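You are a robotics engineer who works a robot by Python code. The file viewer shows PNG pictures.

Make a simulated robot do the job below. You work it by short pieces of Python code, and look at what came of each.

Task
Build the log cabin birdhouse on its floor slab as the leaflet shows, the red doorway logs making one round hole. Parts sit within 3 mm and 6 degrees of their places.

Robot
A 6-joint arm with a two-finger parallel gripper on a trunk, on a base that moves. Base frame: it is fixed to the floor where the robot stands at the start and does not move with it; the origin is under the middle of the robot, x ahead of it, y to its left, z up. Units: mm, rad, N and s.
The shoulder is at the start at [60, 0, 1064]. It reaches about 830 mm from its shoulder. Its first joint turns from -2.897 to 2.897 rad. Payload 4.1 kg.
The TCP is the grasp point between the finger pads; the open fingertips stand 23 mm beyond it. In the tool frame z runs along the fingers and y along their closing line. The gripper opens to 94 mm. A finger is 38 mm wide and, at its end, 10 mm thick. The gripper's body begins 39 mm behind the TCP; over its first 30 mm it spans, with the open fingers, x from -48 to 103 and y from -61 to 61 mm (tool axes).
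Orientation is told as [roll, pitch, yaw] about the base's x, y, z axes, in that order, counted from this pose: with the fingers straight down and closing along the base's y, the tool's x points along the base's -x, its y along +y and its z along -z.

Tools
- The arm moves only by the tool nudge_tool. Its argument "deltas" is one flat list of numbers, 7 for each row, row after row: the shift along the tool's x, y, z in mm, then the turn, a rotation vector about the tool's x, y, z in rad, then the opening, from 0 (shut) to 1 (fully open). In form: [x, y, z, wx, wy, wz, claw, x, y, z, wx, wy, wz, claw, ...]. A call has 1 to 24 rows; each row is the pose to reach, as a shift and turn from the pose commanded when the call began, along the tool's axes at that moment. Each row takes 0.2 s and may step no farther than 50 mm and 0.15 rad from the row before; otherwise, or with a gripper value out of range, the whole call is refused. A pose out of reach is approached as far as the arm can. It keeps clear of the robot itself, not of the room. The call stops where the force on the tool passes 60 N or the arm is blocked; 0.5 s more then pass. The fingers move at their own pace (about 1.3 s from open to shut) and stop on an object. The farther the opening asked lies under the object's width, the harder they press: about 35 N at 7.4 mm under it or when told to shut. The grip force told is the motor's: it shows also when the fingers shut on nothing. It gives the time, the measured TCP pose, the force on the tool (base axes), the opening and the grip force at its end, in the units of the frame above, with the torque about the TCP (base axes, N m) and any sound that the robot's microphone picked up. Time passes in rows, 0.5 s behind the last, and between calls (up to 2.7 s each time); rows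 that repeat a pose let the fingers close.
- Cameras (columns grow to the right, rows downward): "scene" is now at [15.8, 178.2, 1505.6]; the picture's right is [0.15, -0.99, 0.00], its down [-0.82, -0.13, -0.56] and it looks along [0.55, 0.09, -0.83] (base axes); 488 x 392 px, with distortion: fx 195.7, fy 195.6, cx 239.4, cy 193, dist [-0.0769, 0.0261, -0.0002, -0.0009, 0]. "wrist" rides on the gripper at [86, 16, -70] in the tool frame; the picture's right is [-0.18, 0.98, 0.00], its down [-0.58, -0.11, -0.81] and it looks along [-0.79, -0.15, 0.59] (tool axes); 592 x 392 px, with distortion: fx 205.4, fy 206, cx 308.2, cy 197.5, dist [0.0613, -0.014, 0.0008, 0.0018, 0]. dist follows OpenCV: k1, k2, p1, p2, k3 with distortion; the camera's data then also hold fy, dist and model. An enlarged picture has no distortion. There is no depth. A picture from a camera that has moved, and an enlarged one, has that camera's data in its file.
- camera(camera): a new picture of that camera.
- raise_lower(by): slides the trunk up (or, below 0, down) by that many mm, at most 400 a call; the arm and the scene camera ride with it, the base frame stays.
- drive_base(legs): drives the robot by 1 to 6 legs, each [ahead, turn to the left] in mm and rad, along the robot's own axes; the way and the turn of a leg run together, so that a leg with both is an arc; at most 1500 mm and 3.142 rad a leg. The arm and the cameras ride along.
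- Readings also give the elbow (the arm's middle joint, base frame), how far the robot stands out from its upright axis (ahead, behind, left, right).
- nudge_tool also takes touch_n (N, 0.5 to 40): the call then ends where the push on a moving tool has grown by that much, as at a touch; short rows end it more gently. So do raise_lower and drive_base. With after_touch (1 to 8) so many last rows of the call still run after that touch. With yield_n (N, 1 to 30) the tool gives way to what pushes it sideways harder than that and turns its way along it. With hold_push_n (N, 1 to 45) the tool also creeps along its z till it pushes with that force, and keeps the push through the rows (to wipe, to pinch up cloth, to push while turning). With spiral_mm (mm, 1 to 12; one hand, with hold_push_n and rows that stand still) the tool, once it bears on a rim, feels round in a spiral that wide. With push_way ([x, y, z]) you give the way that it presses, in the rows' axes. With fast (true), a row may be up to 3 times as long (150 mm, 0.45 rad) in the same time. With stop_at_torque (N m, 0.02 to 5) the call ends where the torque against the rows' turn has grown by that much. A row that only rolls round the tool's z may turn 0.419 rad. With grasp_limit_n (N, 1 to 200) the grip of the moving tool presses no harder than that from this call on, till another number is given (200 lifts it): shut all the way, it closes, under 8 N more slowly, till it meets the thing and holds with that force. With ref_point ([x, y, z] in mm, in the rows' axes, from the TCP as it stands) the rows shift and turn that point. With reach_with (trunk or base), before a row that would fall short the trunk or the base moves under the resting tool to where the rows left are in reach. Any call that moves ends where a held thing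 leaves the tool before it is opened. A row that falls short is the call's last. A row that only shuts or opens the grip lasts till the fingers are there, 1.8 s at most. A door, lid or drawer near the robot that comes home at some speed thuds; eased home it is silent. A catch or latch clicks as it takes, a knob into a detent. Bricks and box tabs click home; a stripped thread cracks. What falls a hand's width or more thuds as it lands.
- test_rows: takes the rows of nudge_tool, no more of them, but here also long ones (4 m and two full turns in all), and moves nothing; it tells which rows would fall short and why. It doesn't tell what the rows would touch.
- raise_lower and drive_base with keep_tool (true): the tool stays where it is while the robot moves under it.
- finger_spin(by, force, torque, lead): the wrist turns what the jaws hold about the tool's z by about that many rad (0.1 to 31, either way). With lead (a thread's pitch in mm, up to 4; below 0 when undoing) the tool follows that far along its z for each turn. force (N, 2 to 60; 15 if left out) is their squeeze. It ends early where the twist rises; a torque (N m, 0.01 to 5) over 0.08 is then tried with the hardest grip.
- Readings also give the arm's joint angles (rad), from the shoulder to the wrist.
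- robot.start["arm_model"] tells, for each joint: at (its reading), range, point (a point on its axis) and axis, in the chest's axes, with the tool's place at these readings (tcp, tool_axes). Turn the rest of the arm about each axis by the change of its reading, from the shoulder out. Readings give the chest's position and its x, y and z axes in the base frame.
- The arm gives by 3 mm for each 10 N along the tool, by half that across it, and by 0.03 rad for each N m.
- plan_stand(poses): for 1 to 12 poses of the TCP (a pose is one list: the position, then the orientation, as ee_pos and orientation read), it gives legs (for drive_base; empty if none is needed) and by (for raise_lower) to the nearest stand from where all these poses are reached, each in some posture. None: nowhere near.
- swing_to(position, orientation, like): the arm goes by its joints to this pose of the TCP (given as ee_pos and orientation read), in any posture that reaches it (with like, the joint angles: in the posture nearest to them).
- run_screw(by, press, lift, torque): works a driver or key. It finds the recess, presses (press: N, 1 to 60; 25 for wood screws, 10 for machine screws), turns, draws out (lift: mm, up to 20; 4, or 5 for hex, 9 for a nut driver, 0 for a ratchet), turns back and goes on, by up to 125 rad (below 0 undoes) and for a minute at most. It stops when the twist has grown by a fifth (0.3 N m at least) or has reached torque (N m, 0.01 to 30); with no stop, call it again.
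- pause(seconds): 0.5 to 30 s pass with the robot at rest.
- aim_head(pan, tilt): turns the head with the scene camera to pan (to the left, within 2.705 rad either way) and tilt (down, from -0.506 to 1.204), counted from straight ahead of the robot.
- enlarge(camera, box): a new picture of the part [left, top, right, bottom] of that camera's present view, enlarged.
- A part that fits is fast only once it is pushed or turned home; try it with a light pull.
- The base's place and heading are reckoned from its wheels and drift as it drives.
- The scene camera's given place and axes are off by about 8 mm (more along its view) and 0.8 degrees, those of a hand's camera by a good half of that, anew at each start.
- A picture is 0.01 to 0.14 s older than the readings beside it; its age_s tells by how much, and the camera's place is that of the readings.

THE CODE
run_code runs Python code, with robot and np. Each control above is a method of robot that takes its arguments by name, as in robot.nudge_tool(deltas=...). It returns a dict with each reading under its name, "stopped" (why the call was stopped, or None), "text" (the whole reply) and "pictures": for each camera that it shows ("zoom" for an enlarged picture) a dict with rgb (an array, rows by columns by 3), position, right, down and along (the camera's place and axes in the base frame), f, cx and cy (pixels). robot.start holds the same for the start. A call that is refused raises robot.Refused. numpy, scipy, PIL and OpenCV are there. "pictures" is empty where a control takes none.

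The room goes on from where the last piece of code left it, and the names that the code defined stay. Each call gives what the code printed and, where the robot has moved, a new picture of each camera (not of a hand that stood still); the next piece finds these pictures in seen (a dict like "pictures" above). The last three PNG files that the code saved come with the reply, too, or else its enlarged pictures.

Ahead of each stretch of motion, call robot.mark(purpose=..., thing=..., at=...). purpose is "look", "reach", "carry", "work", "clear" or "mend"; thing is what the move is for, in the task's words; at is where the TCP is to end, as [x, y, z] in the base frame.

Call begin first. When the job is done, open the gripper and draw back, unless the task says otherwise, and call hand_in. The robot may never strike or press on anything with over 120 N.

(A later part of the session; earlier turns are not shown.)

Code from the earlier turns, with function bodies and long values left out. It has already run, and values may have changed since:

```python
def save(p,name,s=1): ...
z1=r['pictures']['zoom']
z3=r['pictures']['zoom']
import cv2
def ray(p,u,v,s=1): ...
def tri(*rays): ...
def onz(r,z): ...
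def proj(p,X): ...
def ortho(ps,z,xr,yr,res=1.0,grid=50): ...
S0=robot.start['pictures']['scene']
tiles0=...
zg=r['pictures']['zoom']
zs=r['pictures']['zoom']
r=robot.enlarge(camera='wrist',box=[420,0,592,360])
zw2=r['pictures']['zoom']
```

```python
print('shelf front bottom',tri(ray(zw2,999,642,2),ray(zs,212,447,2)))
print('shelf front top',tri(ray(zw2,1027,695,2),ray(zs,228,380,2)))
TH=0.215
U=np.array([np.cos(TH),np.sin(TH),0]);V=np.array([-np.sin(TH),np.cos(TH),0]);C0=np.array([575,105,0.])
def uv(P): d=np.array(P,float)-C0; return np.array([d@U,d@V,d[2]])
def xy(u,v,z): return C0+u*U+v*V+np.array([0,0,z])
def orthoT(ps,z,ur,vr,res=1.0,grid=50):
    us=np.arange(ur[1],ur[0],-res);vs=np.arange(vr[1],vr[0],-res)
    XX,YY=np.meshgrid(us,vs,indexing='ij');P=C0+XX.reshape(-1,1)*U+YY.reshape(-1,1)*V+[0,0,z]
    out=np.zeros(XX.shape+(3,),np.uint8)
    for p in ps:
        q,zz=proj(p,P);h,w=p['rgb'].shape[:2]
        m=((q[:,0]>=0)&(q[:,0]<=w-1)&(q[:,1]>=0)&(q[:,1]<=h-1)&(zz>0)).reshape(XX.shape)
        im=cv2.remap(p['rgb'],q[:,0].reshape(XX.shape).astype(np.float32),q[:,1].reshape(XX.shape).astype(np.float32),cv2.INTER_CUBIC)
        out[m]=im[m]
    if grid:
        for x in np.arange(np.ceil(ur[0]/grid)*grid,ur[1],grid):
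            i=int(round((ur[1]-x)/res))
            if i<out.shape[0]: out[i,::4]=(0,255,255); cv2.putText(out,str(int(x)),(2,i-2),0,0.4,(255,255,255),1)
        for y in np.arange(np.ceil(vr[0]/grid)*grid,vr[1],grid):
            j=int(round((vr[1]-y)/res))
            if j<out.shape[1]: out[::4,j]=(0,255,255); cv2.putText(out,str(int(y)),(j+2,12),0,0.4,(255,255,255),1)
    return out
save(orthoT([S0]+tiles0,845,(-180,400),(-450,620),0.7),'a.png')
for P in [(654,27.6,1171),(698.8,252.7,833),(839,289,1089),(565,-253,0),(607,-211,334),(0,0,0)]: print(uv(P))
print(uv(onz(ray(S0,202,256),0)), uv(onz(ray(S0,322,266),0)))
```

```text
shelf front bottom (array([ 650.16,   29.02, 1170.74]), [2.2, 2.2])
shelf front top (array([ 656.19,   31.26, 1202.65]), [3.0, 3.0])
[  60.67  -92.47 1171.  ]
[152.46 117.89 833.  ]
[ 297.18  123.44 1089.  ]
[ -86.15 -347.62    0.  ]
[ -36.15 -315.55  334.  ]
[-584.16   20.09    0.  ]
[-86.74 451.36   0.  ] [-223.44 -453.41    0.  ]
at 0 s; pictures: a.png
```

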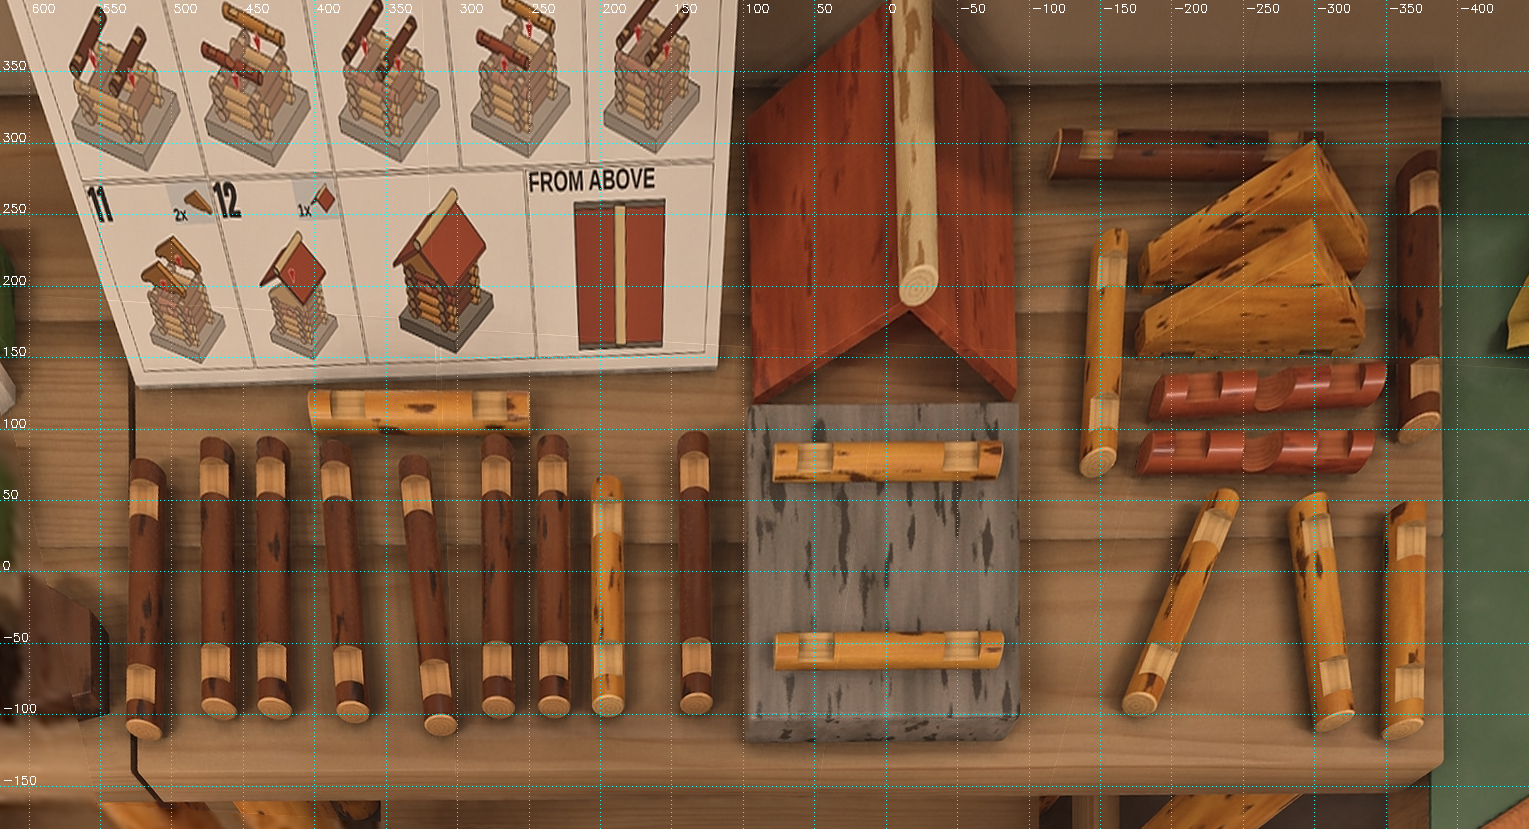

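```python
robot.mark(purpose='reach',thing='floor slab and logs',at=[540,-155,1020])
r=robot.drive_base(legs=[[160,0.215]]); print(r['text'])
r=robot.raise_lower(by=-150); print(r['text'])
```

```text
time_s: 1.9
ee_pos: [539.4, -152.6, 1173.0]
orientation: [-0.001, 0.0, 0.228]
contact_force: [0.3, -1.0, -0.2]
ft_torque: [0.0, 0.0, 0.02]
grip_width: 94.4
grip_force: 0.1
joint angles: [0.742, -0.005, 0.0, 1.763, 0.0, 1.386, -0.742]
elbow: [245.0, 14.4, 1375.7]
trunk travel left (down, up): [-494.0, 96.0]
robot x, y, heading: [155.9, 18.5, 0.226]
stands out: [387.0, 260.0, 288.0, 312.0]
chest position: [156.7, 17.0, 1062.8]
chest axes: [[0.9746, 0.224, -0.0001], [-0.224, 0.9746, 0.0], [0.0001, 0.0, 1.0]]
head pan, tilt: [0.154, 0.979]
time_s: 4.3
ee_pos: [538.6, -152.7, 1023.3]
orientation: [-0.001, 0.0, 0.228]
contact_force: [-0.1, 0.4, -0.8]
ft_torque: [-0.06, 0.01, 0.0]
grip_width: 94.4
grip_force: 0.0
joint angles: [0.742, -0.007, 0.0, 1.761, 0.0, 1.386, -0.742]
elbow: [244.4, 12.8, 1225.0]
trunk travel left (down, up): [-344.0, 246.0]
robot x, y, heading: [155.7, 18.4, 0.228]
stands out: [387.0, 260.0, 288.0, 312.0]
chest position: [155.6, 15.7, 914.4]
chest axes: [[0.9745, 0.2244, 0.0], [-0.2244, 0.9745, 0.0], [0.0, 0.0, 1.0]]
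head pan, tilt: [0.154, 0.979]
at 4 s; pictures: scene, wrist
```

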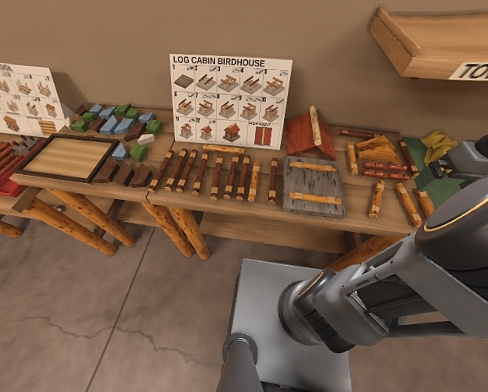

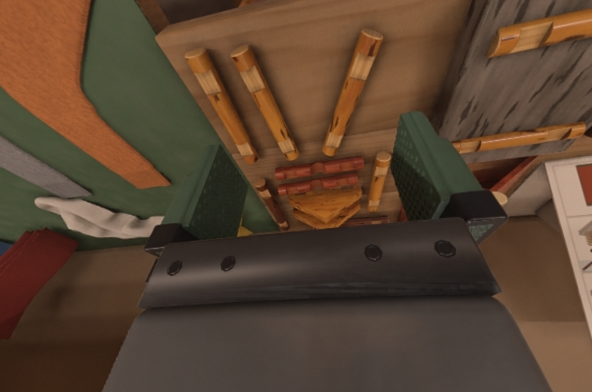

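```python
np.set_printoptions(precision=4,suppress=True,linewidth=160)
print({k:v for k,v in r.items() if k not in('text','pictures')})
print({k:v for k,v in seen['wrist'].items() if k!='rgb'})
print({k:v for k,v in seen['scene'].items() if k!='rgb'})
ST=r
def zoom(cam,box): return robot.enlarge(camera=cam,box=[int(round(b)) for b in box])['pictures']['zoom']
a=zoom('wrist',[310,20,410,170]); save(a,'a.png',2); print({k:v for k,v in a.items() if k!='rgb'})
b=zoom('wrist',[335,20,405,75]); save(b,'b.png',2); print({k:v for k,v in b.items() if k!='rgb'})
c=zoom('scene',[275,150,355,220]); save(c,'c.png',2); print({k:v for k,v in c.items() if k!='rgb'})
```

```text
{'stopped': None, 'time_s': 4.3, 'ee_pos': [538.6, -152.7, 1023.3], 'orientation': [-0.001, 0.0, 0.228], 'contact_force': [-0.1, 0.4, -0.8], 'ft_torque': [-0.06, 0.01, 0.0], 'grip_width': 94.4, 'grip_force': 0.0, 'joint angles': [0.742, -0.007, 0.0, 1.761, 0.0, 1.386, -0.742], 'elbow': [244.4, 12.8, 1225.0], 'trunk travel left (down, up)': [-344.0, 246.0], 'robot x, y, heading': [155.7, 18.4, 0.228], 'stands out': [387.0, 260.0, 288.0, 312.0], 'chest position': [155.6, 15.7, 914.4], 'chest axes': [[0.9745, 0.2244, 0.0], [-0.2244, 0.9745, 0.0], [0.0, 0.0, 1.0]], 'head pan, tilt': [0.154, 0.979]}
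{'position': array([ 451.5, -156.7, 1092.7]), 'right': array([-0.0416,  0.9991, -0.0001]), 'down': array([0.59  , 0.0247, 0.807 ]), 'along': array([ 0.8064,  0.0335, -0.5905]), 'f': 205.4, 'cx': 308.2, 'cy': 197.5, 'fy': 206.0, 'dist': array([ 0.0613, -0.014 ,  0.0008,  0.0018,  0.    ]), 'model': 'radial', 'age_s': 0.033}
{'position': array([ 132.2,  194. , 1355.9]), 'right': array([ 0.3711, -0.9286,  0.    ]), 'down': array([-0.771 , -0.3081, -0.5573]), 'along': array([ 0.5175,  0.2068, -0.8303]), 'f': 195.7, 'cx': 239.4, 'cy': 193.0, 'fy': 195.6, 'dist': array([-0.0769,  0.0261, -0.0002, -0.0009,  0.    ]), 'model': 'radial', 'age_s': 0.04}
{'position': array([ 451.5, -156.7, 1092.7]), 'right': array([-0.0416,  0.9991, -0.0001]), 'down': array([0.59  , 0.0247, 0.807 ]), 'along': array([ 0.8064,  0.0335, -0.5905]), 'f': 559.3, 'cx': 157.6, 'cy': 466.1, 'age_s': 0.033}
{'position': array([ 451.5, -156.7, 1092.7]), 'right': array([-0.0416,  0.9991, -0.0001]), 'down': array([0.59  , 0.0247, 0.807 ]), 'along': array([ 0.8064,  0.0335, -0.5905]), 'f': 1540.7, 'cx': -152.0, 'cy': 1282.8, 'age_s': 0.033}
{'position': array([ 132.2,  194. , 1355.9]), 'right': array([ 0.3711, -0.9286,  0.    ]), 'down': array([-0.771 , -0.3081, -0.5573]), 'along': array([ 0.5175,  0.2068, -0.8303]), 'f': 1063.3, 'cx': -176.7, 'cy': 240.7, 'age_s': 0.04}
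at 4 s; pictures: a.png, b.png, c.png
```

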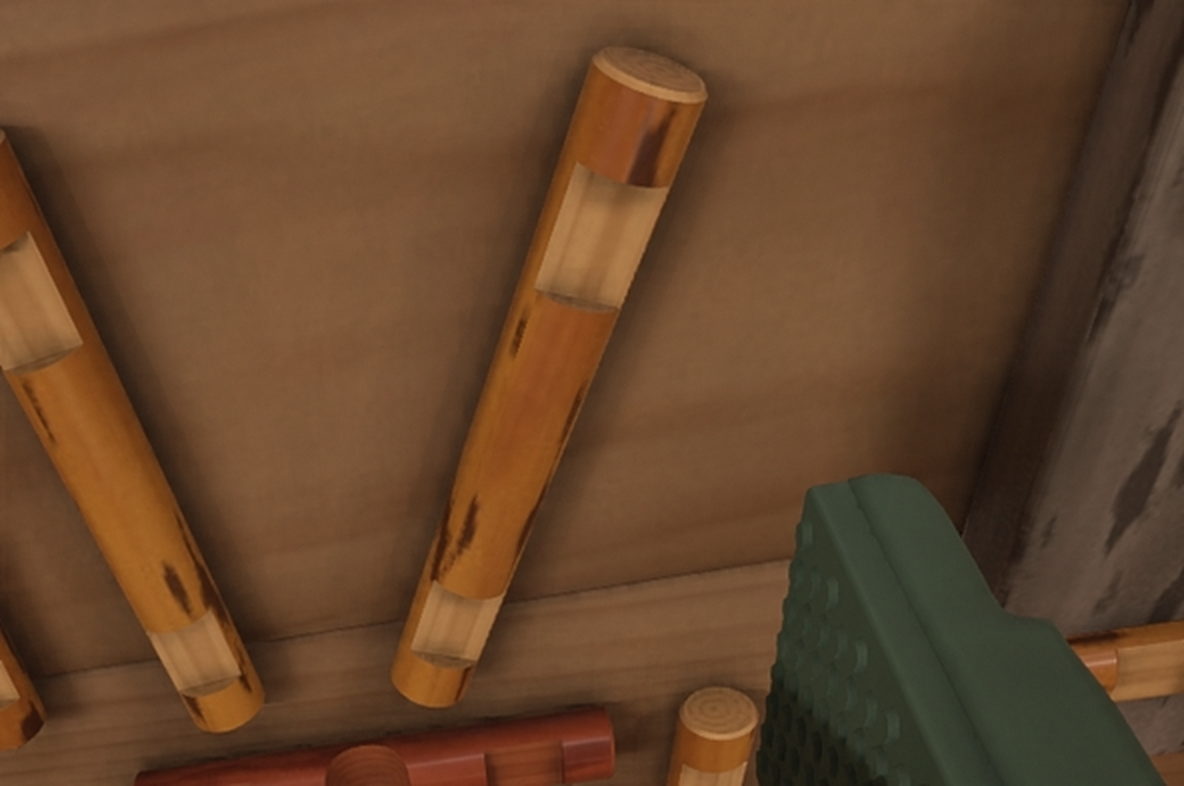

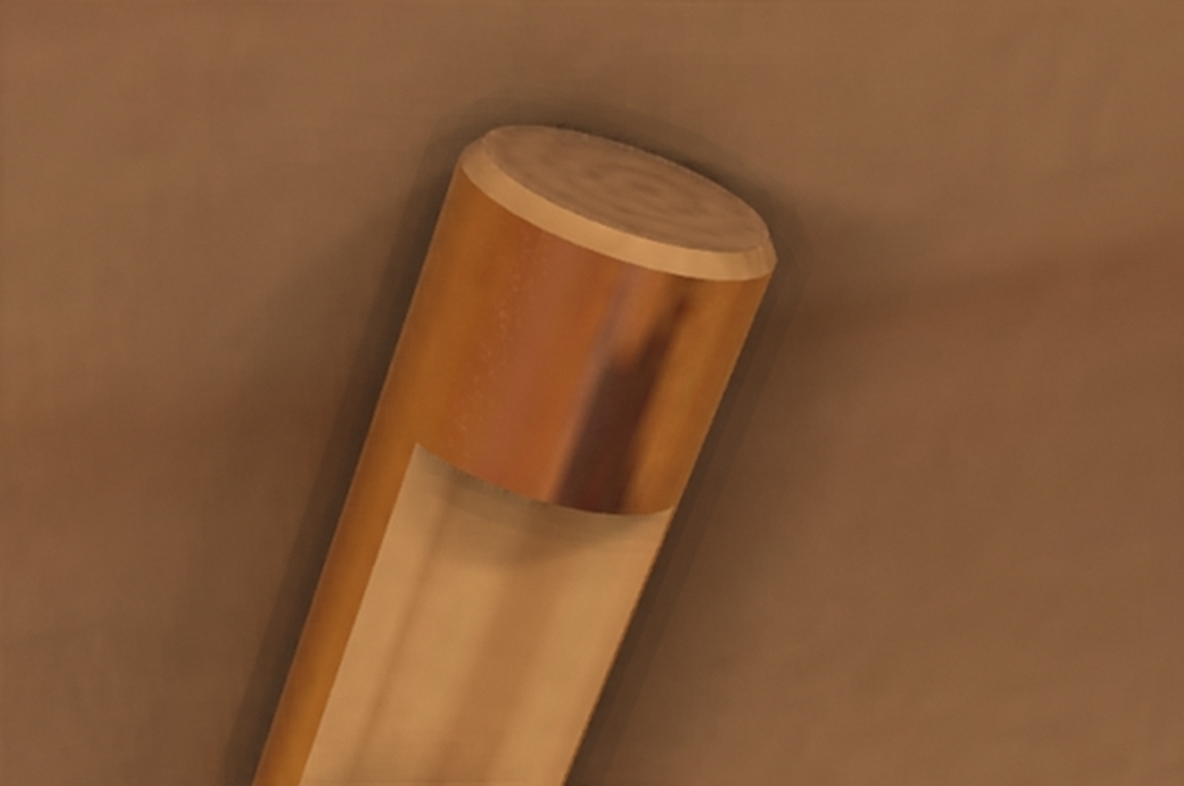

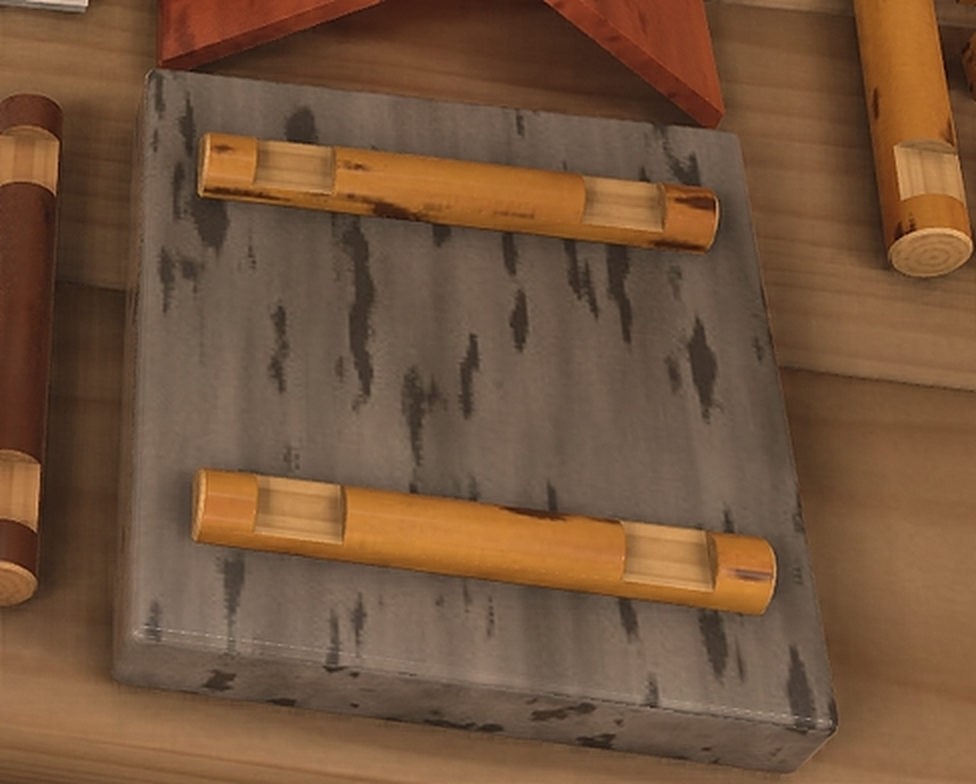

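```python
src=r'''
import numpy as np, cv2
from scipy.spatial.transform import Rotation as Rot
from scipy.optimize import least_squares
from scipy import ndimage as ndi
DIM=dict(R=11.5,h=5.75,w=25.,c=1.,LD=186.,nD=66.,LL=156.,nL=51.)
R0=np.diag([-1.,1.,-1.])
def Rz(a): return Rot.from_rotvec([0,0,a]).as_matrix()
def Ry(a): return Rot.from_rotvec([0,a,0]).as_matrix()
def Rx(a): return Rot.from_rotvec([a,0,0]).as_matrix()
def rv(w): return Rot.from_rotvec(w).as_matrix()
def toolR(o): return Rot.from_euler('xyz',o).as_matrix()@R0
CAL={'wrist':np.zeros(6),'scene':np.zeros(6)}
def camR(p): 
    M=np.stack([p['right'],p['down'],p['along']],1).astype(float)
    u,_,vt=np.linalg.svd(M); return u@vt
def corr(p,cal=None):
    c=CAL[p['cam']] if cal is None else cal
    M=camR(p); q=dict(p); q['position']=np.array(p['position'],float)+M@c[:3]; M=M@rv(c[3:]/1000.)
    q['right'],q['down'],q['along']=M.T; return q
def dims(kind,D=None):
    D=D or DIM
    return (D['LD'],D['nD']) if kind=='D' else (D['LL'],D['nL'])
def inside(kind,P,m=0.05):
    L,n=dims(kind);R=DIM['R']
    ax=np.abs(P[...,0]);rr=np.hypot(P[...,1],P[...,2])
    s=(ax<L/2-m)&(rr<R-m)&(ax+rr<L/2+R-DIM['c']-m)
    s&=~((np.abs(ax-n)<DIM['w']/2+m)&(np.abs(P[...,2])>DIM['h']-m))
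    if kind=='R': s&=np.hypot(P[...,0],P[...,2]-R)>R+m
    return s
def local(kind,S,D=None):
    # S rows: aL,an,aw,ac,theta,e,flat,tantype,group
    D=D or DIM;L,n=dims(kind,D)
    x=S[:,0]*L/2+S[:,1]*n+S[:,2]*D['w']/2+S[:,3]*D['c']
    th=np.where(S[:,6]!=0,S[:,4]+S[:,6]*np.arccos(D['h']/D['R']),S[:,4]);rr=D['R']-S[:,5]*D['c']
    P=np.stack([x,rr*np.sin(th),rr*np.cos(th)],1)
    T=np.where(S[:,7:8]==0,np.array([[1.,0,0]]),np.stack([0*th,np.cos(th),-np.sin(th)],1))
    return P,T
def samples(kind,cl):
    R=DIM['R'];L,n=dims(kind);S=[];a0=np.arccos(DIM['h']/R)
    d=np.hypot(cl[1],cl[2]);ph=np.arctan2(cl[1],cl[2]);dl=np.arccos(min(1,R/d))
    for g,th in enumerate((ph+dl,ph-dl)):
        for x in np.arange(-L/2+3,L/2-2,3.):
            if abs(abs(x)-n)<DIM['w']/2+1.5 and abs(np.cos(th))*R>DIM['h']-1.5: continue
            if kind=='R' and abs(x)<14: continue
            if kind=='S' and np.cos(th)<0: continue
            S.append([x/(L/2),0,0,0,th,0,0,0,g])
    for s in(-1,1):
        for base in (0,np.pi):
            if kind=='S' and base: continue
            if np.cos(base)*cl[2]<DIM['h']: continue
            for f in(-1,1):
                for t in np.linspace(-.85,.85,10): S.append([0,s,t,0,base,0,f,0,2])
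                for t in np.linspace(-.85,.85,12)*a0: S.append([0,s,f,0,base+t,0,0,1,3])
        for th in np.arange(0,2*np.pi,0.15):
            if kind=='S' and np.cos(th)<0.1: continue
            e=np.array([s*(L/2-DIM['c']),R*np.sin(th),R*np.cos(th)]);v=cl-e;v/=np.linalg.norm(v)
            nb=np.array([0,np.sin(th),np.cos(th)]);nc=(nb+[s,0,0])/2**.5
            if v@nb>0.15 and (v@nc>0.3 or v@nc<-0.02): S.append([s,0,0,-s,th,0,0,1,4])
            elif v@nc<-0.02 and s*v[0]>0.15: S.append([s,0,0,0,th,1,0,1,5])
    return np.array(S)
def raybox(o,D,lo,hi):
    with np.errstate(divide='ignore',invalid='ignore'):
        t1=(np.array(lo)-o)/D;t2=(np.array(hi)-o)/D
    tn=np.minimum(t1,t2).max(1);tf=np.maximum(t1,t2).min(1)
    return (tn<tf)&(tf>0)&(tn<1)
def occl(P,cam,parts,st):
    o=cam['position'];D=o-P;Dn=D/np.linalg.norm(D,axis=1)[:,None];oc=np.zeros(len(P),bool)
    ts=np.r_[np.arange(0.4,8,0.6),np.arange(8,230,2.5)]
    for q in parts:
        if q.get('kind') in('D','L','R','S'):
            pl=(P-q['p'])@q['R'];dl=Dn@q['R']
            m=raybox(pl,dl*230,[-95,-13,-13],[95,13,13])
            if m.any(): oc[m]|=inside(q['kind'],pl[m,None]+dl[m,None]*ts[None,:,None]).any(1)
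        elif 'boxes' in q:
            for lo,hi in q['boxes']: oc|=raybox((P-q['p'])@q['R'],D@q['R'],lo,hi)
    if st is not None:
        Rt=toolR(st['orientation']);pl=(P-st['ee_pos'])@Rt;dl=D@Rt;g=st['grip_width']/2
        bx=[([-21,g-2,-30],[21,g+13,25]),([-21,-g-13,-30],[21,-g+2,25]),([-22,g,-40],[22,g+22,8]),([-22,-g-22,-40],[22,-g,8]),([-32,-52,-200],[32,52,-37])]
        if cam['cam']=='scene': bx+=[([-50,-62,-230],[105,62,-39])]
        for lo,hi in bx: oc|=raybox(pl,dl,lo,hi)
        if cam['cam']=='scene':
            W=np.array(st['ee_pos'])-177*Rt[:,2];E=np.array(st['elbow']);Sh=np.array(st['chest position'])+60*np.array(st['chest axes'][0])
            for A,B in((W,E),(E,Sh)):
                for t in np.linspace(0,1,10):
                    c=A+(B-A)*t;oc|=np.linalg.norm(np.cross(c-P,Dn),axis=1)<72
    return oc
def prj(p,X):
    X=X-p['position'];z=X@p['along']
    return np.stack([p['f']*(X@p['right'])/z+p['cx'],p['f']*(X@p['down'])/z+p['cy']],1),z
def grads(p):
    if 'G' not in p:
        lab=cv2.cvtColor(p['rgb'].astype(np.float32)/255,cv2.COLOR_RGB2LAB)*np.array([1,1.6,1.6],np.float32)
        lab=cv2.GaussianBlur(lab,(0,0),0.8)
        p['G']=(cv2.Sobel(lab,cv2.CV_32F,1,0,ksize=3)/8,cv2.Sobel(lab,cv2.CV_32F,0,1,ksize=3)/8)
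    return p['G']
def gmag(p,Q,N):
    gx,gy=grads(p);sh=Q.shape[:-1];mx=Q[...,0].reshape(sh[0],-1).astype(np.float32);my=Q[...,1].reshape(sh[0],-1).astype(np.float32)
    a=cv2.remap(gx,mx,my,cv2.INTER_LINEAR).reshape(sh+(3,));b=cv2.remap(gy,mx,my,cv2.INTER_LINEAR).reshape(sh+(3,))
    return a*N[...,0:1]+b*N[...,1:2]
def visible(q,p,parts):
    cam=corr(p);cl=(cam['position']-q['p'])@q['R'];S=samples(q['kind'],cl);Pl,Tl=local(q['kind'],S)
    P=Pl@q['R'].T+q['p'];uvv,z=prj(cam,P);h,w=p['rgb'].shape[:2]
    m=(z>10)&(uvv[:,0]>4)&(uvv[:,0]<w-5)&(uvv[:,1]>4)&(uvv[:,1]<h-5)
    if m.any(): m[m]=~occl(P[m],cam,[q]+[x for x in parts if x is not q and x.get('name')!=q.get('name')],p.get('st'))
    S,P,Tl,uvv,z=S[m],P[m],Tl[m],uvv[m],z[m]
    t=prj(cam,P+0.1*Tl@q['R'].T)[0]-uvv;t/=np.linalg.norm(t,axis=1)[:,None]+1e-12
    return cam,S,P,uvv,np.stack([-t[:,1],t[:,0]],1),z
def measure(q,p,parts,rng):
    cam,S,P,uvv,N,z=visible(q,p,parts)
    if len(S)<3: return None
    sc=p['f']/z;k=np.maximum(rng*sc,1.6);ss=np.linspace(-1,1,41)[None]*k[:,None];T=np.stack([N[:,1],-N[:,0]],1)
    g=0
    for t in(-1.5,0,1.5): g=g+gmag(p,uvv[:,None]+ss[...,None]*N[:,None]+t*T[:,None],N[:,None])/3
    g=np.linalg.norm(g,axis=2);gw=g*np.exp(-0.5*np.linspace(-1,1,41)**2)
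    pk=np.zeros_like(g,bool);pk[:,1:-1]=(g[:,1:-1]>=g[:,:-2])&(g[:,1:-1]>g[:,2:])
    i=np.argmax(gw*pk,1);j=np.arange(len(S));ok=pk[j,i]&(g[j,i]>1.0)
    off=np.array([ (lambda w:(w*ss[a]).sum()/(w.sum()+1e-9))(np.clip(g[a]-0.7*g[a,i[a]],0,None)*(np.abs(ss[a]-ss[a,i[a]])<1.6)) for a in j])
    return dict(p=p,q=q,S=S[ok],N=N[ok],uv=(uvv+off[:,None]*N)[ok],sc=sc[ok],w=np.minimum(g[j,i][ok]/3,1),n=len(S))
def resid(m,p,Rm,cal=None,D=None,kind=None):
    Pl,_=local(kind or m['q']['kind'],m['S'],D)
    return ((prj(corr(m['p'],cal),Pl@Rm.T+p)[0]-m['uv'])*m['N']).sum(1)/m['sc']
def coarse(q,pics,parts,rx=10,ry=10,ra=0.06,step=1.0):
    V=[(p,)+visible(q,p,parts) for p in pics];V=[v for v in V if len(v[2])>3];best=(-1,)
    dx,dy=np.meshgrid(np.arange(-rx,rx+.01,step),np.arange(-ry,ry+.01,step));d=dx.reshape(-1,1)*q['R'][:,0]+dy.reshape(-1,1)*np.cross([0,0,1.],q['R'][:,0])
    for a in np.arange(-ra,ra+1e-6,0.012) if ra else [0]:
        s=0
        for p,cam,S,P,uvv,N,z in V:
            X=((P-q['p'])@Rz(a).T+q['p'])[None]+d[:,None]
            Q=prj(cam,X.reshape(-1,3))[0].reshape(len(d),-1,2)
            s=s+np.minimum(np.linalg.norm(gmag(p,Q,N[None]),axis=2),4).sum(1)
        i=np.argmax(s)
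        if s[i]>best[0]: best=(s[i],d[i],a)
    q['p']=q['p']+best[1];q['R']=Rz(best[2])@q['R']
def fit(q,pics,parts,sig=(5,5,1e-3,100,1e-3,100),rngs=(2,1.2,.7,.5)):
    # sig: prior sigmas, mm (along log, across, up) and mrad (roll,pitch,yaw) in the log's axes
    p0,Rr=q['p'].copy(),q['R'].copy();x=np.zeros(6);sig=np.array(sig,float)
    for rng in rngs:
        ms=[m for m in (measure(q,p,parts,rng) for p in pics) if m and len(m['S'])]
        if not ms: return None
        def f(y):
            y=y*sig;p=p0+Rr@y[:3];Rm=Rr@rv(y[3:]/1000)
            e=np.concatenate([resid(m,p,Rm)*m['w'] for m in ms])/0.25
            return np.r_[np.sign(e)*np.sqrt(np.log1p(e*e)),y/sig]
        x=least_squares(f,x,diff_step=None,x_scale=1/np.maximum(sig,1e-3)).x;y=x*sig
        q['p']=p0+Rr@y[:3];q['R']=Rr@rv(y[3:]/1000)
    e=np.concatenate([resid(m,q['p'],q['R']) for m in ms])
    q['fit']=(len(e),sum(m['n'] for m in ms),round(float(np.median(np.abs(e))),2));return ms
def overlay(p,qs,parts,s=2):
    im=cv2.resize(p['rgb'],None,fx=s,fy=s,interpolation=cv2.INTER_CUBIC)
    for q in qs:
        for u in visible(q,p,parts)[3]: cv2.circle(im,(int(round(((u[0]+.5)*s-.5)*8)),int(round(((u[1]+.5)*s-.5)*8))),8,(0,255,255),-1,cv2.LINE_AA,3)
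    return im
def yaw(q): return np.arctan2(q['R'][1,0],q['R'][0,0])
'''
open('lib.py','w').write(src); exec(src)
def zoom(cam,box):
    p=robot.enlarge(camera=cam,box=[int(round(b)) for b in box])['pictures']['zoom'];p['cam']=cam;p['st']=ST;return p
def base(cam):
    p=dict(robot.camera(camera=cam)['pictures'][cam]);p['cam']=cam;p['st']=ST;return p
def zoom_on(b,P,pad=6):
    q,z=proj(corr(b),P);h,w=b['rgb'].shape[:2];q=q[(z>5)]
    if not len(q): return None
    lo=np.clip(q.min(0)-pad,0,[w-1,h-1]);hi=np.clip(q.max(0)+pad,0,[w-1,h-1])
    if (hi-lo).min()<4: return None
    c=(lo+hi)/2;s=max((hi-lo)[0]/w,(hi-lo)[1]/h,1/6.);s=min(s,1);hf=np.array([w,h])*s/2;c=np.clip(c,hf,np.array([w,h])-hf)
    return zoom(b['cam'],np.r_[c-hf,c+hf])
def hull(q,a=-1,b=1):
    L=dims(q['kind'])[0]/2
    return np.array([[x,y,z] for x in np.linspace(a*L,b*L,9) for y in(-12,12) for z in(-12,12)])@q['R'].T+q['p']
PARTS={}
def add(name,kind,u,v,a,z=839.5): PARTS[name]=dict(name=name,kind=kind,p=xy(u,v,z),R=Rz(TH+a))
for i,(u,v,a) in enumerate([(0,135,0),(-3,233,0),(-3,273,0),(-16,322,.09),(-6,380,.06),(-4,430,0),(-4,470,0),(-20,520,-.02)]): add('D%d'%(i+1),'D',u+4,v+1,a)
add('D9','D',190+5,-372-3,0);add('D10','D',293+6,-210-2,np.pi/2)
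for i,(u,v,a) in enumerate([(-15,195,0),(112,327,np.pi/2),(-20,-207,-.4),(-27,-305,.12),(-30,-363,0),(155,-153,-.06)]): add('L%d'%(i+1),'L',u+4,v,a)
add('R1','R',87,-262,np.pi/2);add('R2','R',131,-270,np.pi/2+.07)
add('S1','S',-63,2,np.pi/2,853);add('S2','S',69,2,np.pi/2,853)
BS=base('scene');BW=base('wrist')
for q in PARTS.values(): q['t1']=zoom_on(BS,hull(q),8)
t=[zoom('scene',[140,140,290,215]),zoom('scene',[280,115,440,235])]
for p,n in zip(t,'ab'): save(overlay(p,PARTS.values(),list(PARTS.values())),n+'.png')
```

```text
at 4 s; pictures: a.png, b.png
```

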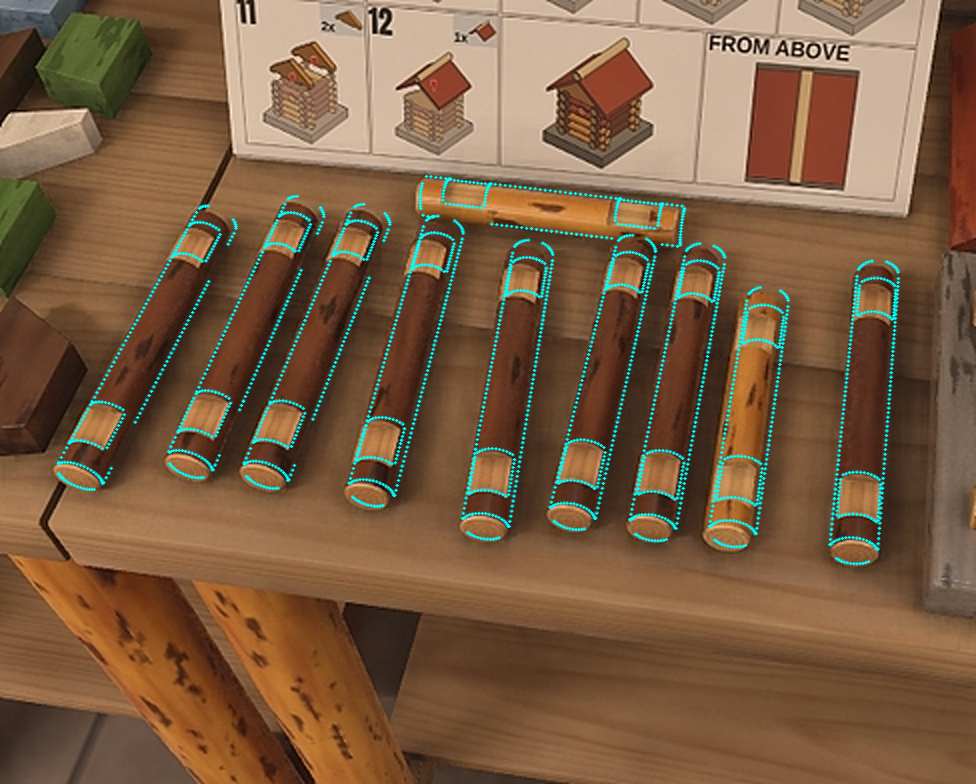

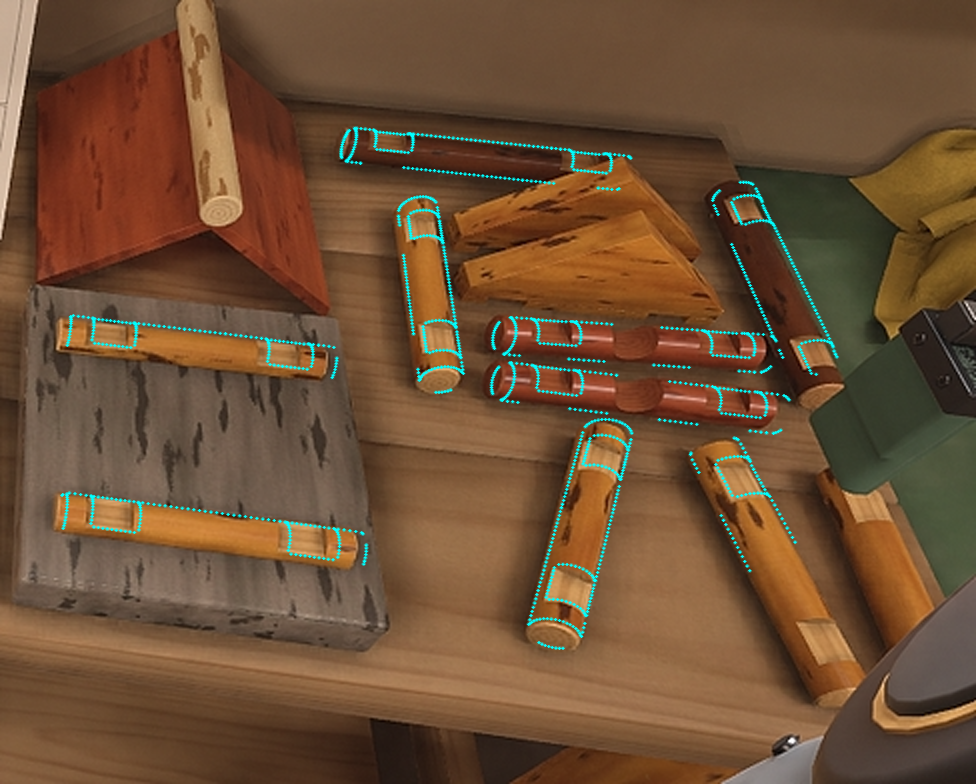

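```python
import time, copy
ALL=lambda: list(PARTS.values())
t0=time.time()
for q in ALL():
    try:
        coarse(q,[q['t1']],ALL(),8,8,0.036); fit(q,[q['t1']],ALL()); print(q['name'],uv(q['p']).round(1),round(yaw(q)-TH,3),q.get('fit'))
    except Exception as e: print(q['name'],'fail',e)
print(time.time()-t0)
WQ={}
for n in ('L3','L4','L5','L6','R1','R2','D9','S1','S2'):
    q=PARTS[n]; q['w1']=zoom_on(BW,hull(q),10)
    w=dict(q); coarse(w,[q['w1']],ALL(),10,10,0.036); fit(w,[q['w1']],ALL()); WQ[n]=w; print(n,uv(w['p']).round(1),round(yaw(w)-TH,3),w.get('fit'))
def sheet(ims,name,cols=3):
    h=max(i.shape[0] for i in ims);w=max(i.shape[1] for i in ims);rows=-(-len(ims)//cols);o=np.zeros((rows*h,cols*w,3),np.uint8)
    for k,i in enumerate(ims): o[k//cols*h:k//cols*h+i.shape[0],k%cols*w:k%cols*w+i.shape[1]]=i
    save(o,name)
sheet([overlay(PARTS[n]['t1'],[PARTS[n]],ALL(),1) for n in ('D1','D8','L1','L2','S1','R1')],'a.png')
sheet([overlay(w['w1'],[w],ALL(),1) for w in WQ.values()],'b.png')
```

```text
D1 [  2.7 136.7 839.5] 0.016 (198, 254, 0.13)
D2 [ -0.  235.9 839.5] 0.01 (208, 254, 0.08)
D3 [ -0.3 275.3 839.5] 0.01 (220, 254, 0.15)
D4 [-14.  324.6 839.5] 0.107 (215, 254, 0.13)
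D5 [ -4.5 383.1 839.5] 0.072 (220, 253, 0.11)
D6 [ -2.2 432.8 839.5] 0.012 (185, 217, 0.09)
D7 [ -2.4 471.7 839.5] 0.011 (185, 215, 0.12)
D8 [-17.2 522.2 839.5] -0.013 (181, 217, 0.14)
D9 [ 195.4 -370.9  839.5] 0.007 (146, 162, 0.11)
D10 [ 296.8 -207.   839.5] 1.562 (190, 207, 0.2)
L1 [-13.8 198.2 839.5] 0.01 (194, 232, 0.07)
L2 [113.5 328.3 839.5] 1.569 (127, 177, 0.16)
L3 [ -17.8 -204.8  839.5] -0.384 (180, 216, 0.07)
L4 [ -26.5 -303.6  839.5] 0.128 (71, 77, 0.18)
L5 fail 'int' object is not subscriptable
L6 [ 157.8 -150.3  839.5] -0.054 (169, 196, 0.06)
R1 [  88.2 -257.   839.5] 1.582 (137, 174, 0.13)
R2 [ 131.4 -265.4  839.5] 1.636 (143, 173, 0.11)
S1 [-63.    7.2 853. ] 1.582 (115, 146, 0.09)
S2 [ 66.7   6.6 853. ] 1.583 (122, 142, 0.08)
8.627983808517456
L3 [ -20.7 -208.6  839.5] -0.374 (185, 234, 0.18)
L4 [ -26.  -304.6  839.5] 0.136 (176, 218, 0.14)
L5 [ -30.7 -362.2  839.5] -0.003 (157, 199, 0.12)
L6 [ 146.6 -152.7  839.5] -0.044 (153, 170, 0.13)
R1 [  82.4 -258.9  839.5] 1.592 (120, 158, 0.1)
R2 [ 125.  -266.7  839.5] 1.645 (109, 155, 0.09)
D9 [ 192.9 -369.5  839.5] 0.015 (133, 141, 0.15)
S1 [-69.1   5.5 853. ] 1.589 (74, 78, 0.04)
S2 [ 58.7   4.2 853. ] 1.589 (64, 73, 0.04)
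at 4 s; pictures: a.png, b.png
```

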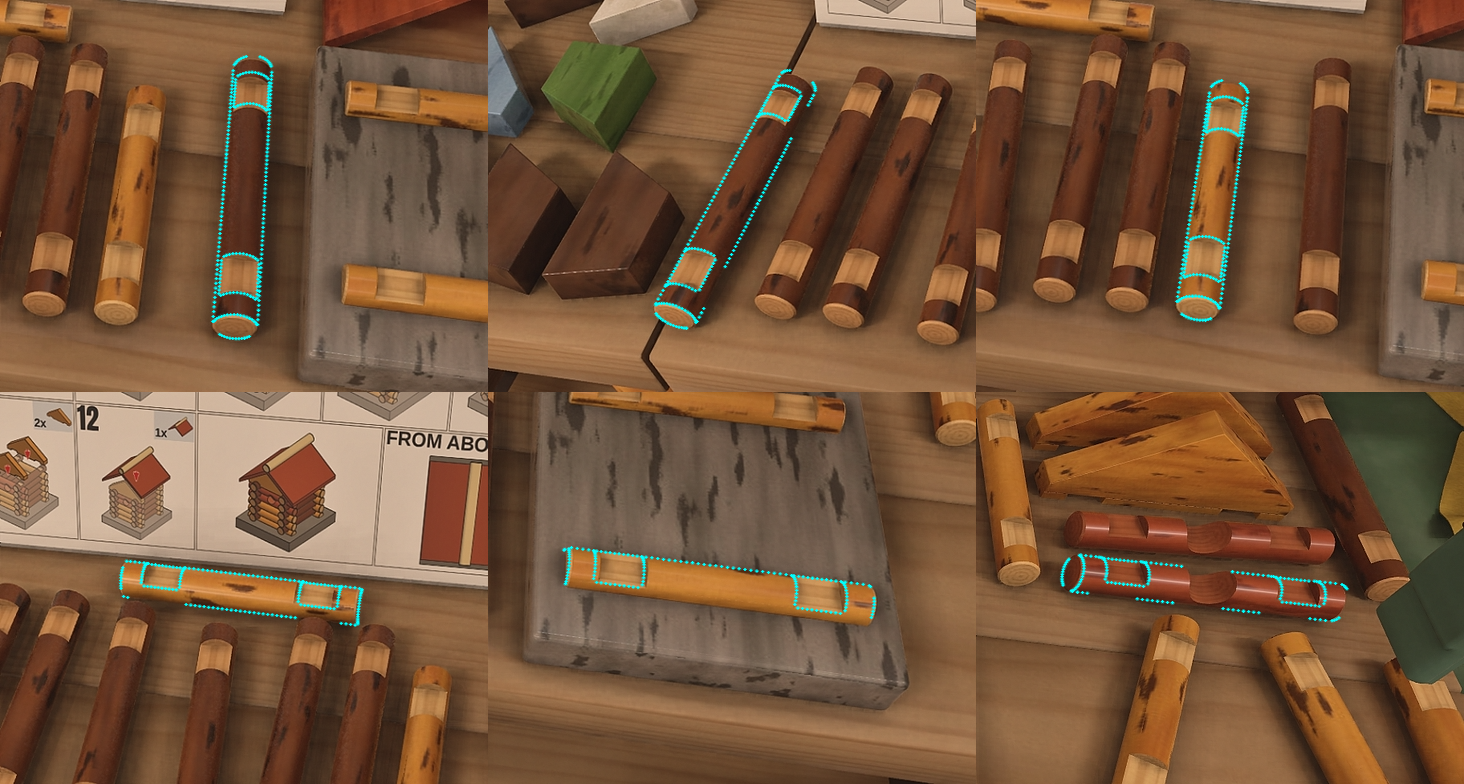

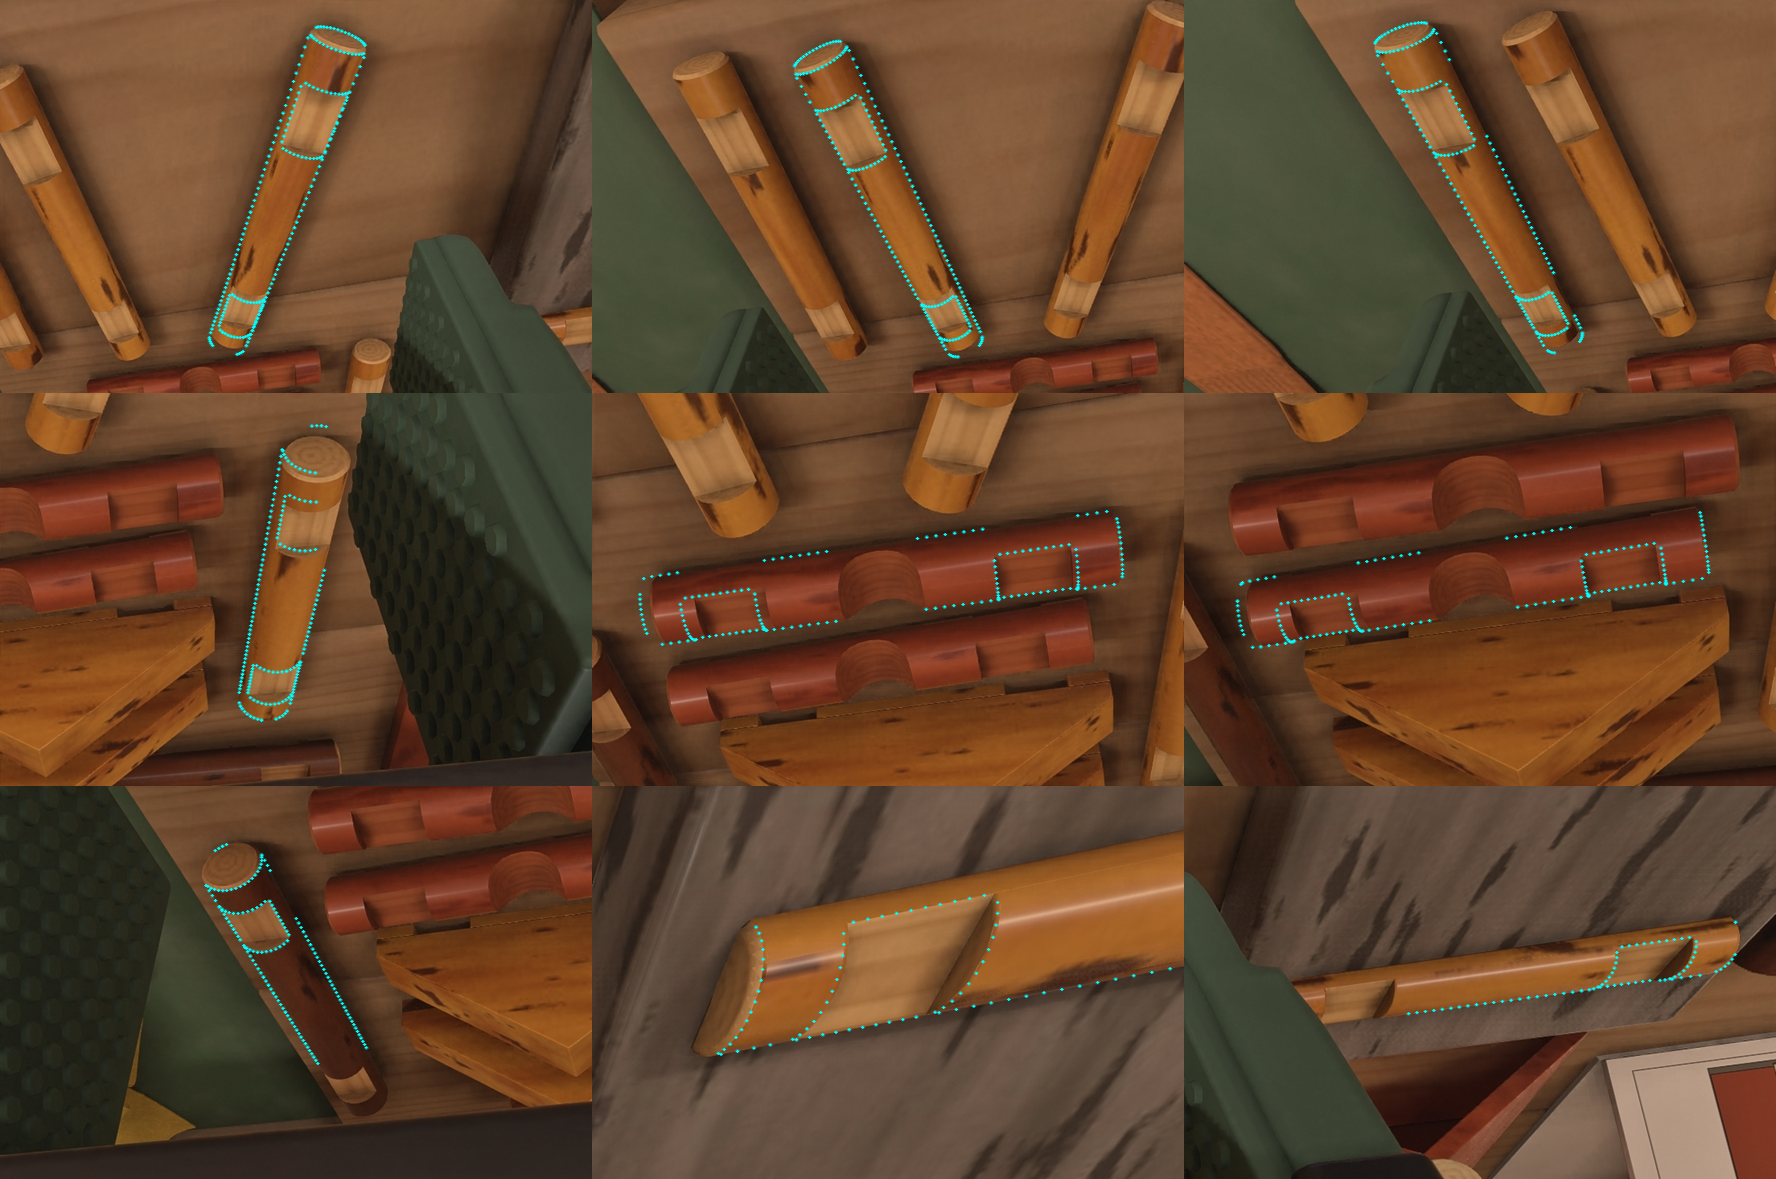

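```python
src2=r'''
DK=['R','h','w','c','LD','nD','LL','nL']
G=dict(zt=828.,zs=853.)
STN={}
def corr(p,cal=None):
    c=(CAL[p['cam']]+STN.get((p['cam'],p['st']['time_s']),0)) if cal is None else cal
    M=p.get('M')
    if M is None: M=p['M']=camR(p)
    q=dict(p); q['position']=np.array(p['position'],float)+M@c[:3]; M=M@rv(c[3:]/1000.)
    q['right'],q['down'],q['along']=M.T; return q
def jac(m):
    q=m['q'];p=m['p'];c=CAL[p['cam']]+STN.get((p['cam'],p['st']['time_s']),0);r0=resid(m,q['p'],q['R'],c);J=[];e=0.02
    for i in range(3): J.append(resid(m,q['p']+e*np.eye(3)[i],q['R'],c))
    J.append(resid(m,q['p'],q['R']@Rx(e/1000),c));J.append(resid(m,q['p'],q['R']@Ry(e/1000),c));J.append(resid(m,q['p'],Rz(e/1000)@q['R'],c))
    for i in range(6): J.append(resid(m,q['p'],q['R'],c+e*np.eye(6)[i]))
    for k in DK: J.append(resid(m,q['p'],q['R'],c,{**DIM,k:DIM[k]+e}))
    return r0,(np.array(J).T-r0[:,None])/e
def BA(ms,iters=4,stsig=(0.25,0.4),fixdim=False,dimprior={},verbose=True,zprior=None):
    idx={}
    def I(k): return idx.setdefault(k,len(idx))
    maps=[]
    for m in ms:
        q=m['q'];p=m['p'];n=q['name'];mp=[(0,I((n,0))),(1,I((n,1))),(5,I((n,5)))]
        if q['kind']=='S': mp+=[(2,I('zs'))]
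        elif q.get('free'): mp+=[(2,I((n,2))),(3,I((n,3))),(4,I((n,4)))]
        else: mp+=[(2,I('zt')),(3,I((n,3)))]+([] if fixdim else [(2,I('R'))])
        for i in range(6): mp+=[(6+i,I((p['cam'],i))),(6+i,I((p['cam'],p['st']['time_s'],i)))]
        if not fixdim: mp+=[(12+i,I(k)) for i,k in enumerate(DK)]
        maps.append(mp)
    N=len(idx);Q={m['q']['name']:m['q'] for m in ms}
    for it in range(iters):
        H=np.eye(N)*1e-6;g=np.zeros(N);E=[]
        for m,mp in zip(ms,maps):
            r0,J=jac(m);s=np.hypot(0.15,0.3/m['sc']);w=m['w']**2/s**2/(1+(r0/s)**2)/8
            A=np.zeros((20,N))
            for a,b in mp: A[a,b]+=1
            H+=A.T@(J.T@(J*w[:,None]))@A;g+=A.T@(J.T@(w*r0));E.append(r0)
        def prior(k,val,s):
            if k in idx: H[idx[k],idx[k]]+=1/s**2;g[idx[k]]+=val/s**2
        for k in idx:
            if isinstance(k,tuple) and k[0] in CAL:
                if len(k)==2: prior(k,CAL[k[0]][k[1]],(5 if k[1]<3 else 9)*(1 if k[0]=='scene' else .55))
                else: prior(k,STN.setdefault(k[:2],np.zeros(6))[k[2]],stsig[k[2]//3])
            elif isinstance(k,tuple) and k[1]==3: prior(k,1000*np.arcsin(Q[k[0]]['R'][2,1]),10)
        for k,(v,s) in dimprior.items(): prior(k,DIM[k]-v,s)
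        if zprior: prior('zt',G['zt']-zprior[0],zprior[1])
        d=-np.linalg.solve(H,g)
        for k,i in idx.items():
            if k in G: G[k]+=d[i]
            elif k in DIM: DIM[k]+=d[i]
            elif k[0] in CAL:
                if len(k)==2: CAL[k[0]][k[1]]+=d[i]
                else: STN[k[:2]][k[2]]+=d[i]
            else:
                q=Q[k[0]]
                if k[1]<3: q['p']=q['p']+d[i]*np.eye(3)[k[1]]
                elif k[1]==3: q['R']=q['R']@Rx(d[i]/1000)
                elif k[1]==4: q['R']=q['R']@Ry(d[i]/1000)
                else: q['R']=Rz(d[i]/1000)@q['R']
        for q in Q.values():
            if not q.get('free'): q['p'][2]=G['zs'] if q['kind']=='S' else G['zt']+DIM['R']
    if verbose:
        sd=np.sqrt(np.diag(np.linalg.inv(H)))
        print('med',np.median(np.abs(np.concatenate(E))).round(3),{k:(round(v,2),round(sd[idx[k]],2)) for k,v in {**G,**DIM}.items() if k in idx})
        for c in CAL: print(c,CAL[c].round(1),[round(sd[idx[(c,i)]],1) for i in range(6) if (c,i) in idx])
'''
open('lib2.py','w').write(src2); exec(src2)
np.set_printoptions(precision=3,suppress=True,linewidth=200,legacy='1.25')
PARTS['L5']['p']=WQ['L5']['p'].copy();PARTS['L5']['R']=WQ['L5']['R'].copy()
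MS=[]
for n,q in PARTS.items():
    m=measure(q,q['t1'],ALL(),2)
    if m: MS.append(m)
    if n in WQ:
        m=measure(WQ[n],q['w1'],ALL(),2.5); m['q']=q; MS.append(m)
BA(MS,8)
for rng in (3,2,1.2,0.7):
    MS=[m for m in (measure(q,q[k],ALL(),rng) for q in ALL() for k in('t1','w1') if k in q) if m]
    BA(MS,4)
sheet([overlay(PARTS[n]['t1'],[PARTS[n]],ALL(),1) for n in ('D1','D8','L1','L2','S1','R1')]+[overlay(PARTS[n]['w1'],[PARTS[n]],ALL(),1) for n in ('L3','R1','S2')],'a.png')
```

```text
med 0.114 {'zt': (821.71, 4.27), 'zs': (851.08, 4.02), 'R': (11.51, 0.12), 'h': (5.69, 0.07), 'w': (24.28, 0.26), 'c': (1.18, 0.13), 'LD': (185.39, 2.01), 'nD': (64.93, 0.71), 'LL': (155.5, 1.66), 'nL': (49.99, 0.53)}
wrist [ 0.6  0.9  0.6  1.9 -1.   3.9] [2.6, 2.4, 2.6, 1.4, 3.4, 2.5]
scene [ 0.7  3.9 -1.  -1.1 -3.5 -3.2] [4.4, 2.7, 3.6, 1.1, 2.4, 3.5]
med 0.091 {'zt': (821.5, 4.27), 'zs': (851.13, 4.01), 'R': (11.51, 0.12), 'h': (5.7, 0.07), 'w': (24.23, 0.26), 'c': (1.21, 0.12), 'LD': (184.55, 1.96), 'nD': (64.49, 0.68), 'LL': (154.82, 1.65), 'nL': (49.61, 0.53)}
wrist [0.5 0.6 0.5 4.1 0.1 4.6] [2.6, 2.4, 2.6, 1.3, 3.3, 2.5]
scene [ 0.8  3.  -1.2 -3.  -4.2 -1.7] [4.4, 2.7, 3.6, 0.9, 2.3, 3.4]
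med 0.087 {'zt': (821.52, 4.27), 'zs': (851.14, 4.01), 'R': (11.51, 0.12), 'h': (5.7, 0.07), 'w': (24.23, 0.26), 'c': (1.21, 0.12), 'LD': (184.54, 1.96), 'nD': (64.49, 0.68), 'LL': (154.8, 1.65), 'nL': (49.61, 0.52)}
wrist [0.5 0.6 0.5 4.1 0.2 4.6] [2.6, 2.4, 2.6, 1.2, 3.3, 2.5]
scene [ 0.8  2.9 -1.2 -3.  -4.2 -1.7] [4.4, 2.7, 3.6, 0.9, 2.3, 3.4]
med 0.086 {'zt': (821.51, 4.27), 'zs': (851.14, 4.01), 'R': (11.51, 0.12), 'h': (5.7, 0.07), 'w': (24.23, 0.26), 'c': (1.21, 0.12), 'LD': (184.54, 1.96), 'nD': (64.49, 0.68), 'LL': (154.81, 1.65), 'nL': (49.61, 0.52)}
wrist [0.5 0.6 0.5 4.1 0.2 4.6] [2.6, 2.4, 2.6, 1.2, 3.3, 2.5]
scene [ 0.8  2.9 -1.2 -2.9 -4.2 -1.7] [4.4, 2.7, 3.6, 0.9, 2.3, 3.4]
med 0.084 {'zt': (821.5, 4.27), 'zs': (851.12, 4.01), 'R': (11.51, 0.12), 'h': (5.7, 0.07), 'w': (24.23, 0.26), 'c': (1.22, 0.12), 'LD': (184.56, 1.96), 'nD': (64.49, 0.68), 'LL': (154.82, 1.65), 'nL': (49.61, 0.52)}
wrist [0.5 0.6 0.5 4.1 0.2 4.6] [2.6, 2.4, 2.6, 1.2, 3.3, 2.5]
scene [ 0.8  3.  -1.1 -3.  -4.1 -1.7] [4.4, 2.7, 3.6, 0.9, 2.3, 3.4]
at 4 s; pictures: a.png
```

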